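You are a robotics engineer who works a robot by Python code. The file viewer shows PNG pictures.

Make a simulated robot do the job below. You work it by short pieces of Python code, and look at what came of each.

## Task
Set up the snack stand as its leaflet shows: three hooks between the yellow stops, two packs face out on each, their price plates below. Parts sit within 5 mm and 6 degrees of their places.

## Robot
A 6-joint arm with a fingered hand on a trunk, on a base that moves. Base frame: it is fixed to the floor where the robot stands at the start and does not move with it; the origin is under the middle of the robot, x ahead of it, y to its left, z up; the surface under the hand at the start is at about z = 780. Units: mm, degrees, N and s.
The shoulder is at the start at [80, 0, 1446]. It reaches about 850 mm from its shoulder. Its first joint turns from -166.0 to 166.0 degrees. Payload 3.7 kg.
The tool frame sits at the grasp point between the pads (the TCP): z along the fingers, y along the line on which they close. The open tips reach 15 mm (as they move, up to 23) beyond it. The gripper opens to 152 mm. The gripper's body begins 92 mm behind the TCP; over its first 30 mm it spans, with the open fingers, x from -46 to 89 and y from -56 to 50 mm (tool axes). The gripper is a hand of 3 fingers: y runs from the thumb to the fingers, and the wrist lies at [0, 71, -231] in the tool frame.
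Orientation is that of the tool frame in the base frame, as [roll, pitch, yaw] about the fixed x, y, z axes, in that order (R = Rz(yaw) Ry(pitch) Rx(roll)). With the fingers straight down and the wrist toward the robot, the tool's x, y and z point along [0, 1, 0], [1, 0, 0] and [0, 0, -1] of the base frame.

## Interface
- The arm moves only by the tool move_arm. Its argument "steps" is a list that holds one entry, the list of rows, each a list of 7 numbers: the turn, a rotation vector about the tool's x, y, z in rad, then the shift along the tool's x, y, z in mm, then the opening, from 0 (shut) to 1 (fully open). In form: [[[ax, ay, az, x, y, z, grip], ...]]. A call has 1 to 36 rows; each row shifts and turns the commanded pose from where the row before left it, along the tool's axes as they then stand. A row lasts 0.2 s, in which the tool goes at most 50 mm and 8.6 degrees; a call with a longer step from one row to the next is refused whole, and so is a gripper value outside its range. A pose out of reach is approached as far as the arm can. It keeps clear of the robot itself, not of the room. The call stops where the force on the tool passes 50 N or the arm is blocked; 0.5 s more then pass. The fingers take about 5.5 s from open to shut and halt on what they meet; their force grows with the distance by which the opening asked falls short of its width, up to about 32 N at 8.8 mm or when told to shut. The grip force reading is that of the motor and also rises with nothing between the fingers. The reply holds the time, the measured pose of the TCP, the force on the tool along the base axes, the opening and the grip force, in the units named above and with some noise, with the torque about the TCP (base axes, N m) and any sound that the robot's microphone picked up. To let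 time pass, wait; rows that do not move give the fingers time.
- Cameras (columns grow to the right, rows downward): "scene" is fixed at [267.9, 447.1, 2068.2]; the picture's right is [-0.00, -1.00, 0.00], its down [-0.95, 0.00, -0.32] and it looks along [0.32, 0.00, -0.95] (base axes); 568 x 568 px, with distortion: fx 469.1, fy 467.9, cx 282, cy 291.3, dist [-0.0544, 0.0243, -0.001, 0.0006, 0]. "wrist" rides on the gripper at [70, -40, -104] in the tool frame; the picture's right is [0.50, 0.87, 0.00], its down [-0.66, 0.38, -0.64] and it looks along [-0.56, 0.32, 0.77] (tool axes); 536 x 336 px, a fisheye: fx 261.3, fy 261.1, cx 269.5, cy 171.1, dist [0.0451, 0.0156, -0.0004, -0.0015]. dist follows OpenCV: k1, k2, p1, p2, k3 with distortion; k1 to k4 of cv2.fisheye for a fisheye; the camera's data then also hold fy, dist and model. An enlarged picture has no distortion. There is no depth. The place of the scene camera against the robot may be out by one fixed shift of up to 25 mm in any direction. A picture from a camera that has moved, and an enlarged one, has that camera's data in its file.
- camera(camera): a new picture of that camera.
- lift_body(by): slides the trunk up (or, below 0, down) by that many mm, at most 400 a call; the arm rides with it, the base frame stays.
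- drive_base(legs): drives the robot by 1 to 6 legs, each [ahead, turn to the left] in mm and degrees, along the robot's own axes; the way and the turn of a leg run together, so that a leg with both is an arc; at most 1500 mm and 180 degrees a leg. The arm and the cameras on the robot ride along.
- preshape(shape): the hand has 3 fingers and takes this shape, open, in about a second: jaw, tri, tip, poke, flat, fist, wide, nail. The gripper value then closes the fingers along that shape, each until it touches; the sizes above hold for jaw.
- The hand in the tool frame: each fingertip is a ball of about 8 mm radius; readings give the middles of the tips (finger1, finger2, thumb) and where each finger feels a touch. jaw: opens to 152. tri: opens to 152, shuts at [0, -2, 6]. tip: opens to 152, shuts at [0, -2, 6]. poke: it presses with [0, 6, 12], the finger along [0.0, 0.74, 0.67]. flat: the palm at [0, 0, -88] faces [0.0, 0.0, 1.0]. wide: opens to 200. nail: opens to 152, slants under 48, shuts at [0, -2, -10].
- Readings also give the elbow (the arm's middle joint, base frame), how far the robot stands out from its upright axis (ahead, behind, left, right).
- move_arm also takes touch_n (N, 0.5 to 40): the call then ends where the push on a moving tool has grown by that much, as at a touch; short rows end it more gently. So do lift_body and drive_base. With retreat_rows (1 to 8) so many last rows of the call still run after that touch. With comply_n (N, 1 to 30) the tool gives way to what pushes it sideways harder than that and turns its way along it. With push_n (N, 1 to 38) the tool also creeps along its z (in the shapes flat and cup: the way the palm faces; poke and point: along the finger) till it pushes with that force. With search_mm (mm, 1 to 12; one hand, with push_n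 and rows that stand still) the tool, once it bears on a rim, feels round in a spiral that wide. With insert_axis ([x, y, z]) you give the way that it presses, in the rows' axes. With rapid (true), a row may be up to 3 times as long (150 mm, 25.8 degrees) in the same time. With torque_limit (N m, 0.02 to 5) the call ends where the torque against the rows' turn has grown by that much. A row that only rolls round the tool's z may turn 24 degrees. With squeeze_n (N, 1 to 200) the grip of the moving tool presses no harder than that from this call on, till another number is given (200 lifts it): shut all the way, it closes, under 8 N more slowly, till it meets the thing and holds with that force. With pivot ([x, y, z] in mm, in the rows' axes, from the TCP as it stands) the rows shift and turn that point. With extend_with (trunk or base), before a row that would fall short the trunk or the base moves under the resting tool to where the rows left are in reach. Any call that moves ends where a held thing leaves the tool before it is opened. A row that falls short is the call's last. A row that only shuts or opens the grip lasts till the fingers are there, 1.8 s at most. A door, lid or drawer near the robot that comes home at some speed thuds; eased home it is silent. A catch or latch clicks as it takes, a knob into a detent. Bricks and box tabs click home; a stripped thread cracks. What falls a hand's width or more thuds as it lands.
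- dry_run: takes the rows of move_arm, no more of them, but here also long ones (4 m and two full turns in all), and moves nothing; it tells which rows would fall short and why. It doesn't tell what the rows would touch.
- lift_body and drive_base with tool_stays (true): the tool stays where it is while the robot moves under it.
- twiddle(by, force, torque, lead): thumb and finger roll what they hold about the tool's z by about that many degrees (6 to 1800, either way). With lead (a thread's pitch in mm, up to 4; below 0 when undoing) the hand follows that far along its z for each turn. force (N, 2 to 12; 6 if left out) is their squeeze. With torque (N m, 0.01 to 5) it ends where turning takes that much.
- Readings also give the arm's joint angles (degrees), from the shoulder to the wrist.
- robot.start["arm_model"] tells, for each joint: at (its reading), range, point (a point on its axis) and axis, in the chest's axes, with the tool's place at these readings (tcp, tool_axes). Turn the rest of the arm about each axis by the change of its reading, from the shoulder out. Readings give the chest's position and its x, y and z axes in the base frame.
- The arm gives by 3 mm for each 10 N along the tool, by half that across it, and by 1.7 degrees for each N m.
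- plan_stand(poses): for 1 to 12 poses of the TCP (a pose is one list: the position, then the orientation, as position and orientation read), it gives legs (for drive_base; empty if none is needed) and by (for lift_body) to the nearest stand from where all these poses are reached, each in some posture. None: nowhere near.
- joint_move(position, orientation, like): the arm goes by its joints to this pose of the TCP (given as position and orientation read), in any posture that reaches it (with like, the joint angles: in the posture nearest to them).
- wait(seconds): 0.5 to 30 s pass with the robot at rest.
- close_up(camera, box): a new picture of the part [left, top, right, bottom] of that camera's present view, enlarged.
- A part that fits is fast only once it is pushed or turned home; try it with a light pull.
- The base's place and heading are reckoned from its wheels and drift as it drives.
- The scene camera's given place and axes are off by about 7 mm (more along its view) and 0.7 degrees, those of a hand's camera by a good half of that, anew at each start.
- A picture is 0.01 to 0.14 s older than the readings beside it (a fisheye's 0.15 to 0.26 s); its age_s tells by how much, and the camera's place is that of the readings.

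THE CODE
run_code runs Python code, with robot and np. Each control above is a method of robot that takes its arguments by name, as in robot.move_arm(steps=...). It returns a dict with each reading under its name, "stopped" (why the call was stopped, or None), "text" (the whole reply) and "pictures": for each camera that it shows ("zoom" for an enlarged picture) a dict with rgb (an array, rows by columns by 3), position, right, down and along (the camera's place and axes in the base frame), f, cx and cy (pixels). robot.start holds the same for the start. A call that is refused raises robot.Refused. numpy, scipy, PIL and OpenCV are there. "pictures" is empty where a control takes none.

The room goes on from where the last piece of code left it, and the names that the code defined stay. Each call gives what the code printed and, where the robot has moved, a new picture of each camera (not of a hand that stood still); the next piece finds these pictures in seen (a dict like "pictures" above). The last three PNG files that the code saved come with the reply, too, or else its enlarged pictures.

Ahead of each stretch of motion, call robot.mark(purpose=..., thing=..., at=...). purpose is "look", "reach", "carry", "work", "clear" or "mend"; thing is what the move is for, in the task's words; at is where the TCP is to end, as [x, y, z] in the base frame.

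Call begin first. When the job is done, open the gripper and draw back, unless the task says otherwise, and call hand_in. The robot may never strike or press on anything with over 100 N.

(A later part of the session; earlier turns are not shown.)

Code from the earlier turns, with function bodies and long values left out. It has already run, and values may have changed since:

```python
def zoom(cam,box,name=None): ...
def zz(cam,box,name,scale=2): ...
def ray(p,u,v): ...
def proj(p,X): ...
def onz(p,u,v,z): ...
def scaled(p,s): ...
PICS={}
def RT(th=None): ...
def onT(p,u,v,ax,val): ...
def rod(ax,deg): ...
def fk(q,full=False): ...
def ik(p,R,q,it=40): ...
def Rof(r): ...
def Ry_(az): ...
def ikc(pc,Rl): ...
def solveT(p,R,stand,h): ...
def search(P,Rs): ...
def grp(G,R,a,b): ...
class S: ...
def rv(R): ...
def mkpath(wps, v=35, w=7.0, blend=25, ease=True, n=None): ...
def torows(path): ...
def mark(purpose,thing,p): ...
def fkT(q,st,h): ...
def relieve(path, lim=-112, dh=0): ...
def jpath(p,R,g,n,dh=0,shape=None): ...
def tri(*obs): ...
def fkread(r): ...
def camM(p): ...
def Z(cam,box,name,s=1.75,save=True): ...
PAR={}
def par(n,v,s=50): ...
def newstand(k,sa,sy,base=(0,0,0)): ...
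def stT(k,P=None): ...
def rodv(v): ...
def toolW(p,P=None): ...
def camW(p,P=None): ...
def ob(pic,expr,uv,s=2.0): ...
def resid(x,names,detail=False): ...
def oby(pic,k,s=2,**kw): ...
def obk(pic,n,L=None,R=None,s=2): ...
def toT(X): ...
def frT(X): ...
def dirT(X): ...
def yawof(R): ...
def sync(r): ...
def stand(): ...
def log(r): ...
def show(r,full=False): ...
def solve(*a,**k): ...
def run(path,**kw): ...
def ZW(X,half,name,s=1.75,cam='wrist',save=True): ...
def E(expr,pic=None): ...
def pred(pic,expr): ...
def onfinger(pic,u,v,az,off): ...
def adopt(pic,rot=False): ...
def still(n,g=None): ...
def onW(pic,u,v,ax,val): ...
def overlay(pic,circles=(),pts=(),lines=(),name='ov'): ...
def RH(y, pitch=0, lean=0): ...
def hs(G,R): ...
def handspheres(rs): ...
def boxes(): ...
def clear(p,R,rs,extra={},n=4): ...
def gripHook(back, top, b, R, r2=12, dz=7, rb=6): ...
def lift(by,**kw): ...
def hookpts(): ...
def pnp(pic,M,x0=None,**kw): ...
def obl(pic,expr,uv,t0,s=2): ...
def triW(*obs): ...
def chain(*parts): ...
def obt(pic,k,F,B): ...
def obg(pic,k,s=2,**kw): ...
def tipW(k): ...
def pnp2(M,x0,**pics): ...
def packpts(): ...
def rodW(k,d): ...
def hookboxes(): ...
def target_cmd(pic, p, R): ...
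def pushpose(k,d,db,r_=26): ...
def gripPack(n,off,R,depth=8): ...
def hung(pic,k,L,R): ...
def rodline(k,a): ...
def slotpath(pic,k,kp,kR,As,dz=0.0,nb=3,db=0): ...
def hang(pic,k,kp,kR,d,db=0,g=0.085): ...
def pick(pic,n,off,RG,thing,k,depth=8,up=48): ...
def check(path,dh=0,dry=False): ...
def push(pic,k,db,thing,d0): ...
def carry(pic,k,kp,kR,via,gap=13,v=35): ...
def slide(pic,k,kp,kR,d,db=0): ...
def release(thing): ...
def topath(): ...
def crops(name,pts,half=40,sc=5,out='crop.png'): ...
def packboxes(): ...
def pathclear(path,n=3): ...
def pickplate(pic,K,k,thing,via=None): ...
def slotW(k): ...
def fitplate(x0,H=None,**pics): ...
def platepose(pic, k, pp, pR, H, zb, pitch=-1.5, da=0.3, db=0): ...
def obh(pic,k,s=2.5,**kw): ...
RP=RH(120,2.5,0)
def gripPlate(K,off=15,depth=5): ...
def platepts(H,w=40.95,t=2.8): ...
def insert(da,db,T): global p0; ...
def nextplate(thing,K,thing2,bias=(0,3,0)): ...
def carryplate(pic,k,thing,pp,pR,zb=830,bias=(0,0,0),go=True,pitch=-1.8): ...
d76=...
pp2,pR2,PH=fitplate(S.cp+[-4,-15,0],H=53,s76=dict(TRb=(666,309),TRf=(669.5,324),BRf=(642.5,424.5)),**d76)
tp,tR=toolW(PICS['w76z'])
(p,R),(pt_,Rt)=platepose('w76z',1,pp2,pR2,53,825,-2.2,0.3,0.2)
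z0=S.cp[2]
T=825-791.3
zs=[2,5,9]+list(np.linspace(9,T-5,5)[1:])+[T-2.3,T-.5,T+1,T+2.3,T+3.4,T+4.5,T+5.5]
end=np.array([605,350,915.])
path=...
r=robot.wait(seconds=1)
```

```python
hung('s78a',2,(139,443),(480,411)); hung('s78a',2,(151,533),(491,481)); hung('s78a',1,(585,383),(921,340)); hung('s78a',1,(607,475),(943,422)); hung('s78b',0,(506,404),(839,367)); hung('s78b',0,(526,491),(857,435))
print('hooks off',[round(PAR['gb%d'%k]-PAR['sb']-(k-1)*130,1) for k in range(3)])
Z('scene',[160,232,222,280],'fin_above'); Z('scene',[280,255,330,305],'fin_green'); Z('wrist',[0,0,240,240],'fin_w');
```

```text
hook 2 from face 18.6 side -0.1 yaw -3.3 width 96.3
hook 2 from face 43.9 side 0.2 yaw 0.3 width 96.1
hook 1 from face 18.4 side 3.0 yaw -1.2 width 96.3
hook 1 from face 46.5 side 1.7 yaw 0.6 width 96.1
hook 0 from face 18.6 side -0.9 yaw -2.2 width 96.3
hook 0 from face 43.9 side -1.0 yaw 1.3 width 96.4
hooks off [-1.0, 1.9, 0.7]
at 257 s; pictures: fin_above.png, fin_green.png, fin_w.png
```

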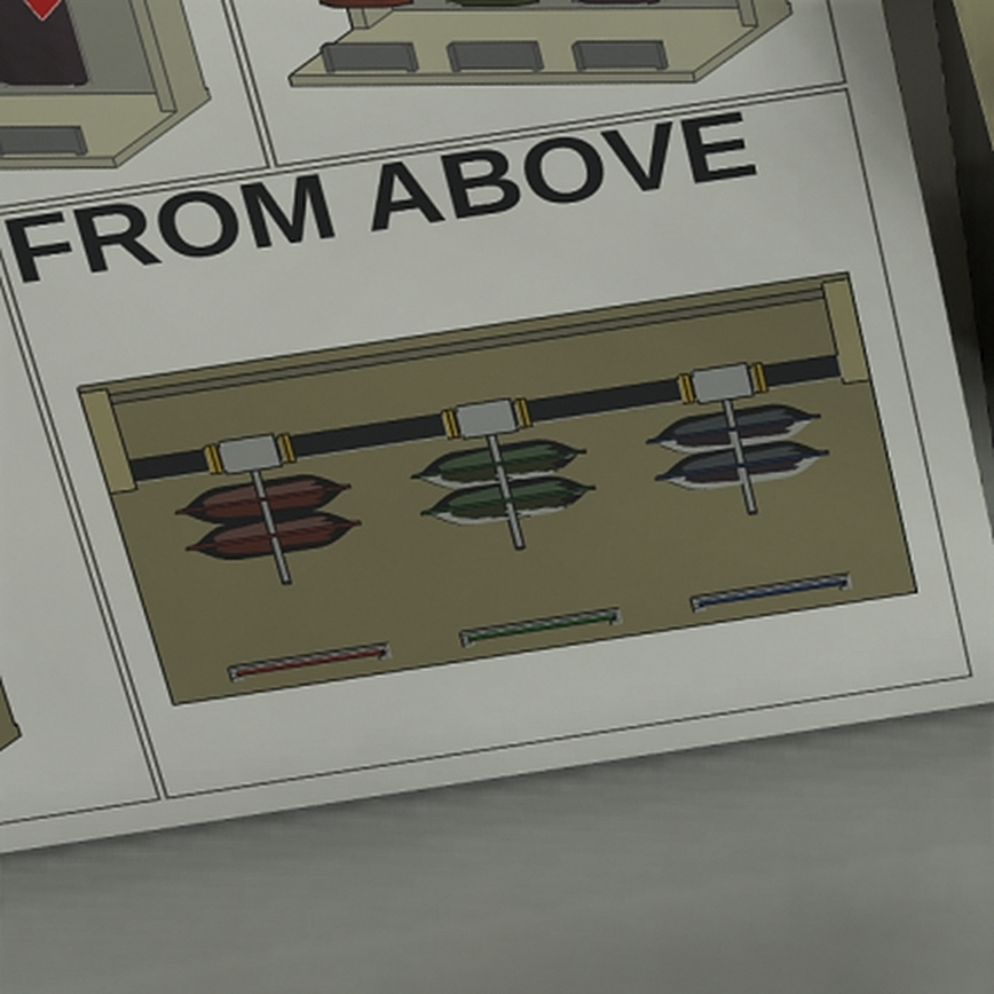

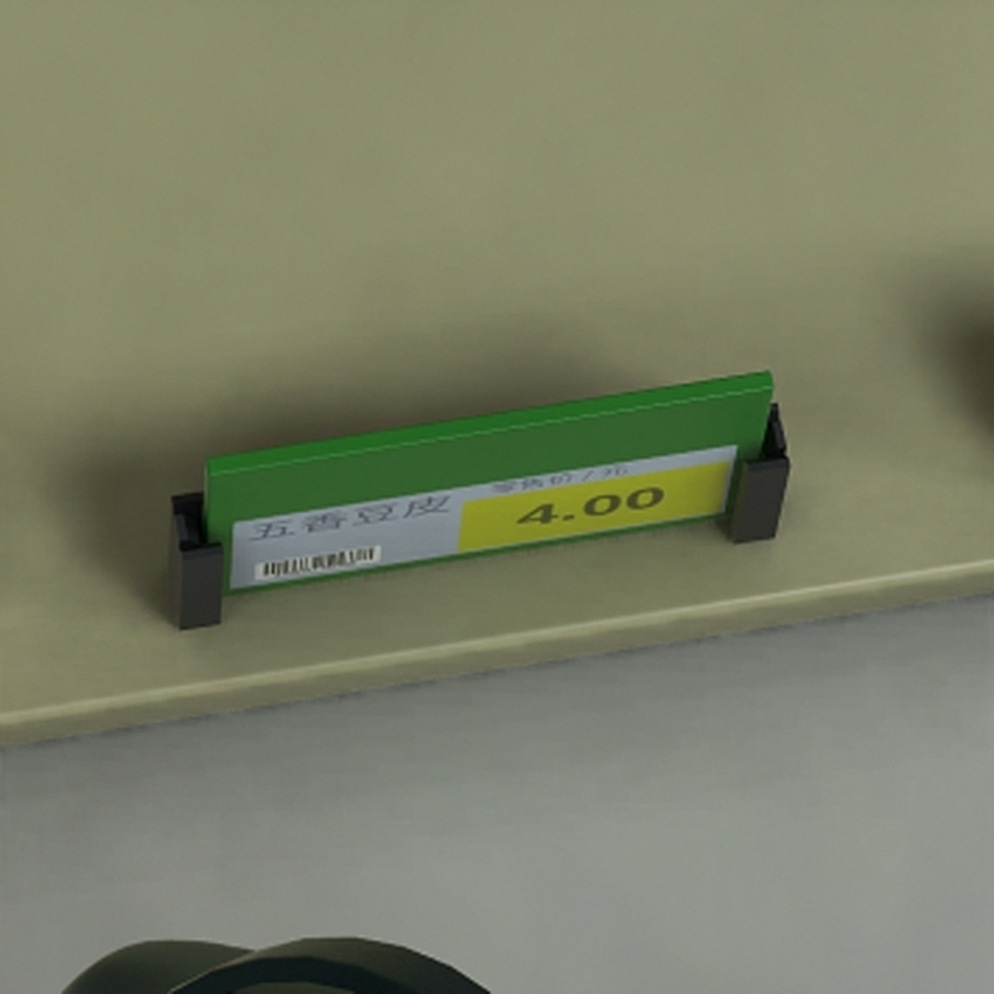

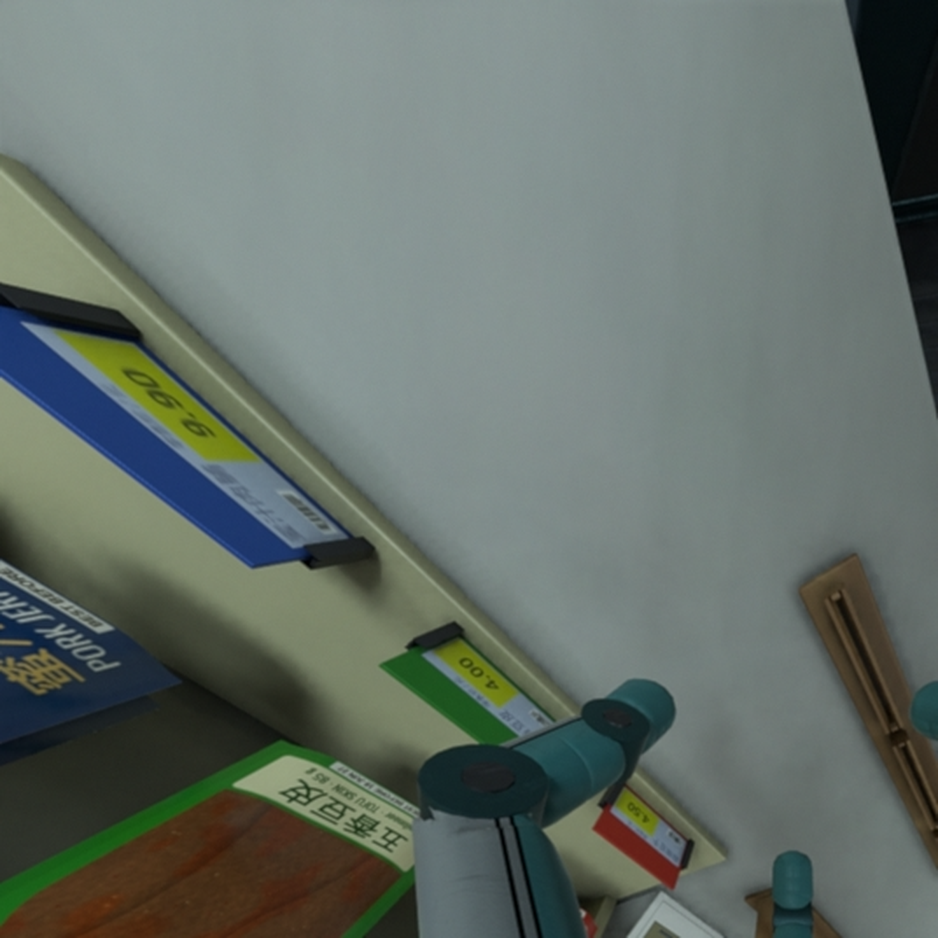

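Request:
hand_in()

```text
Handed in.
```

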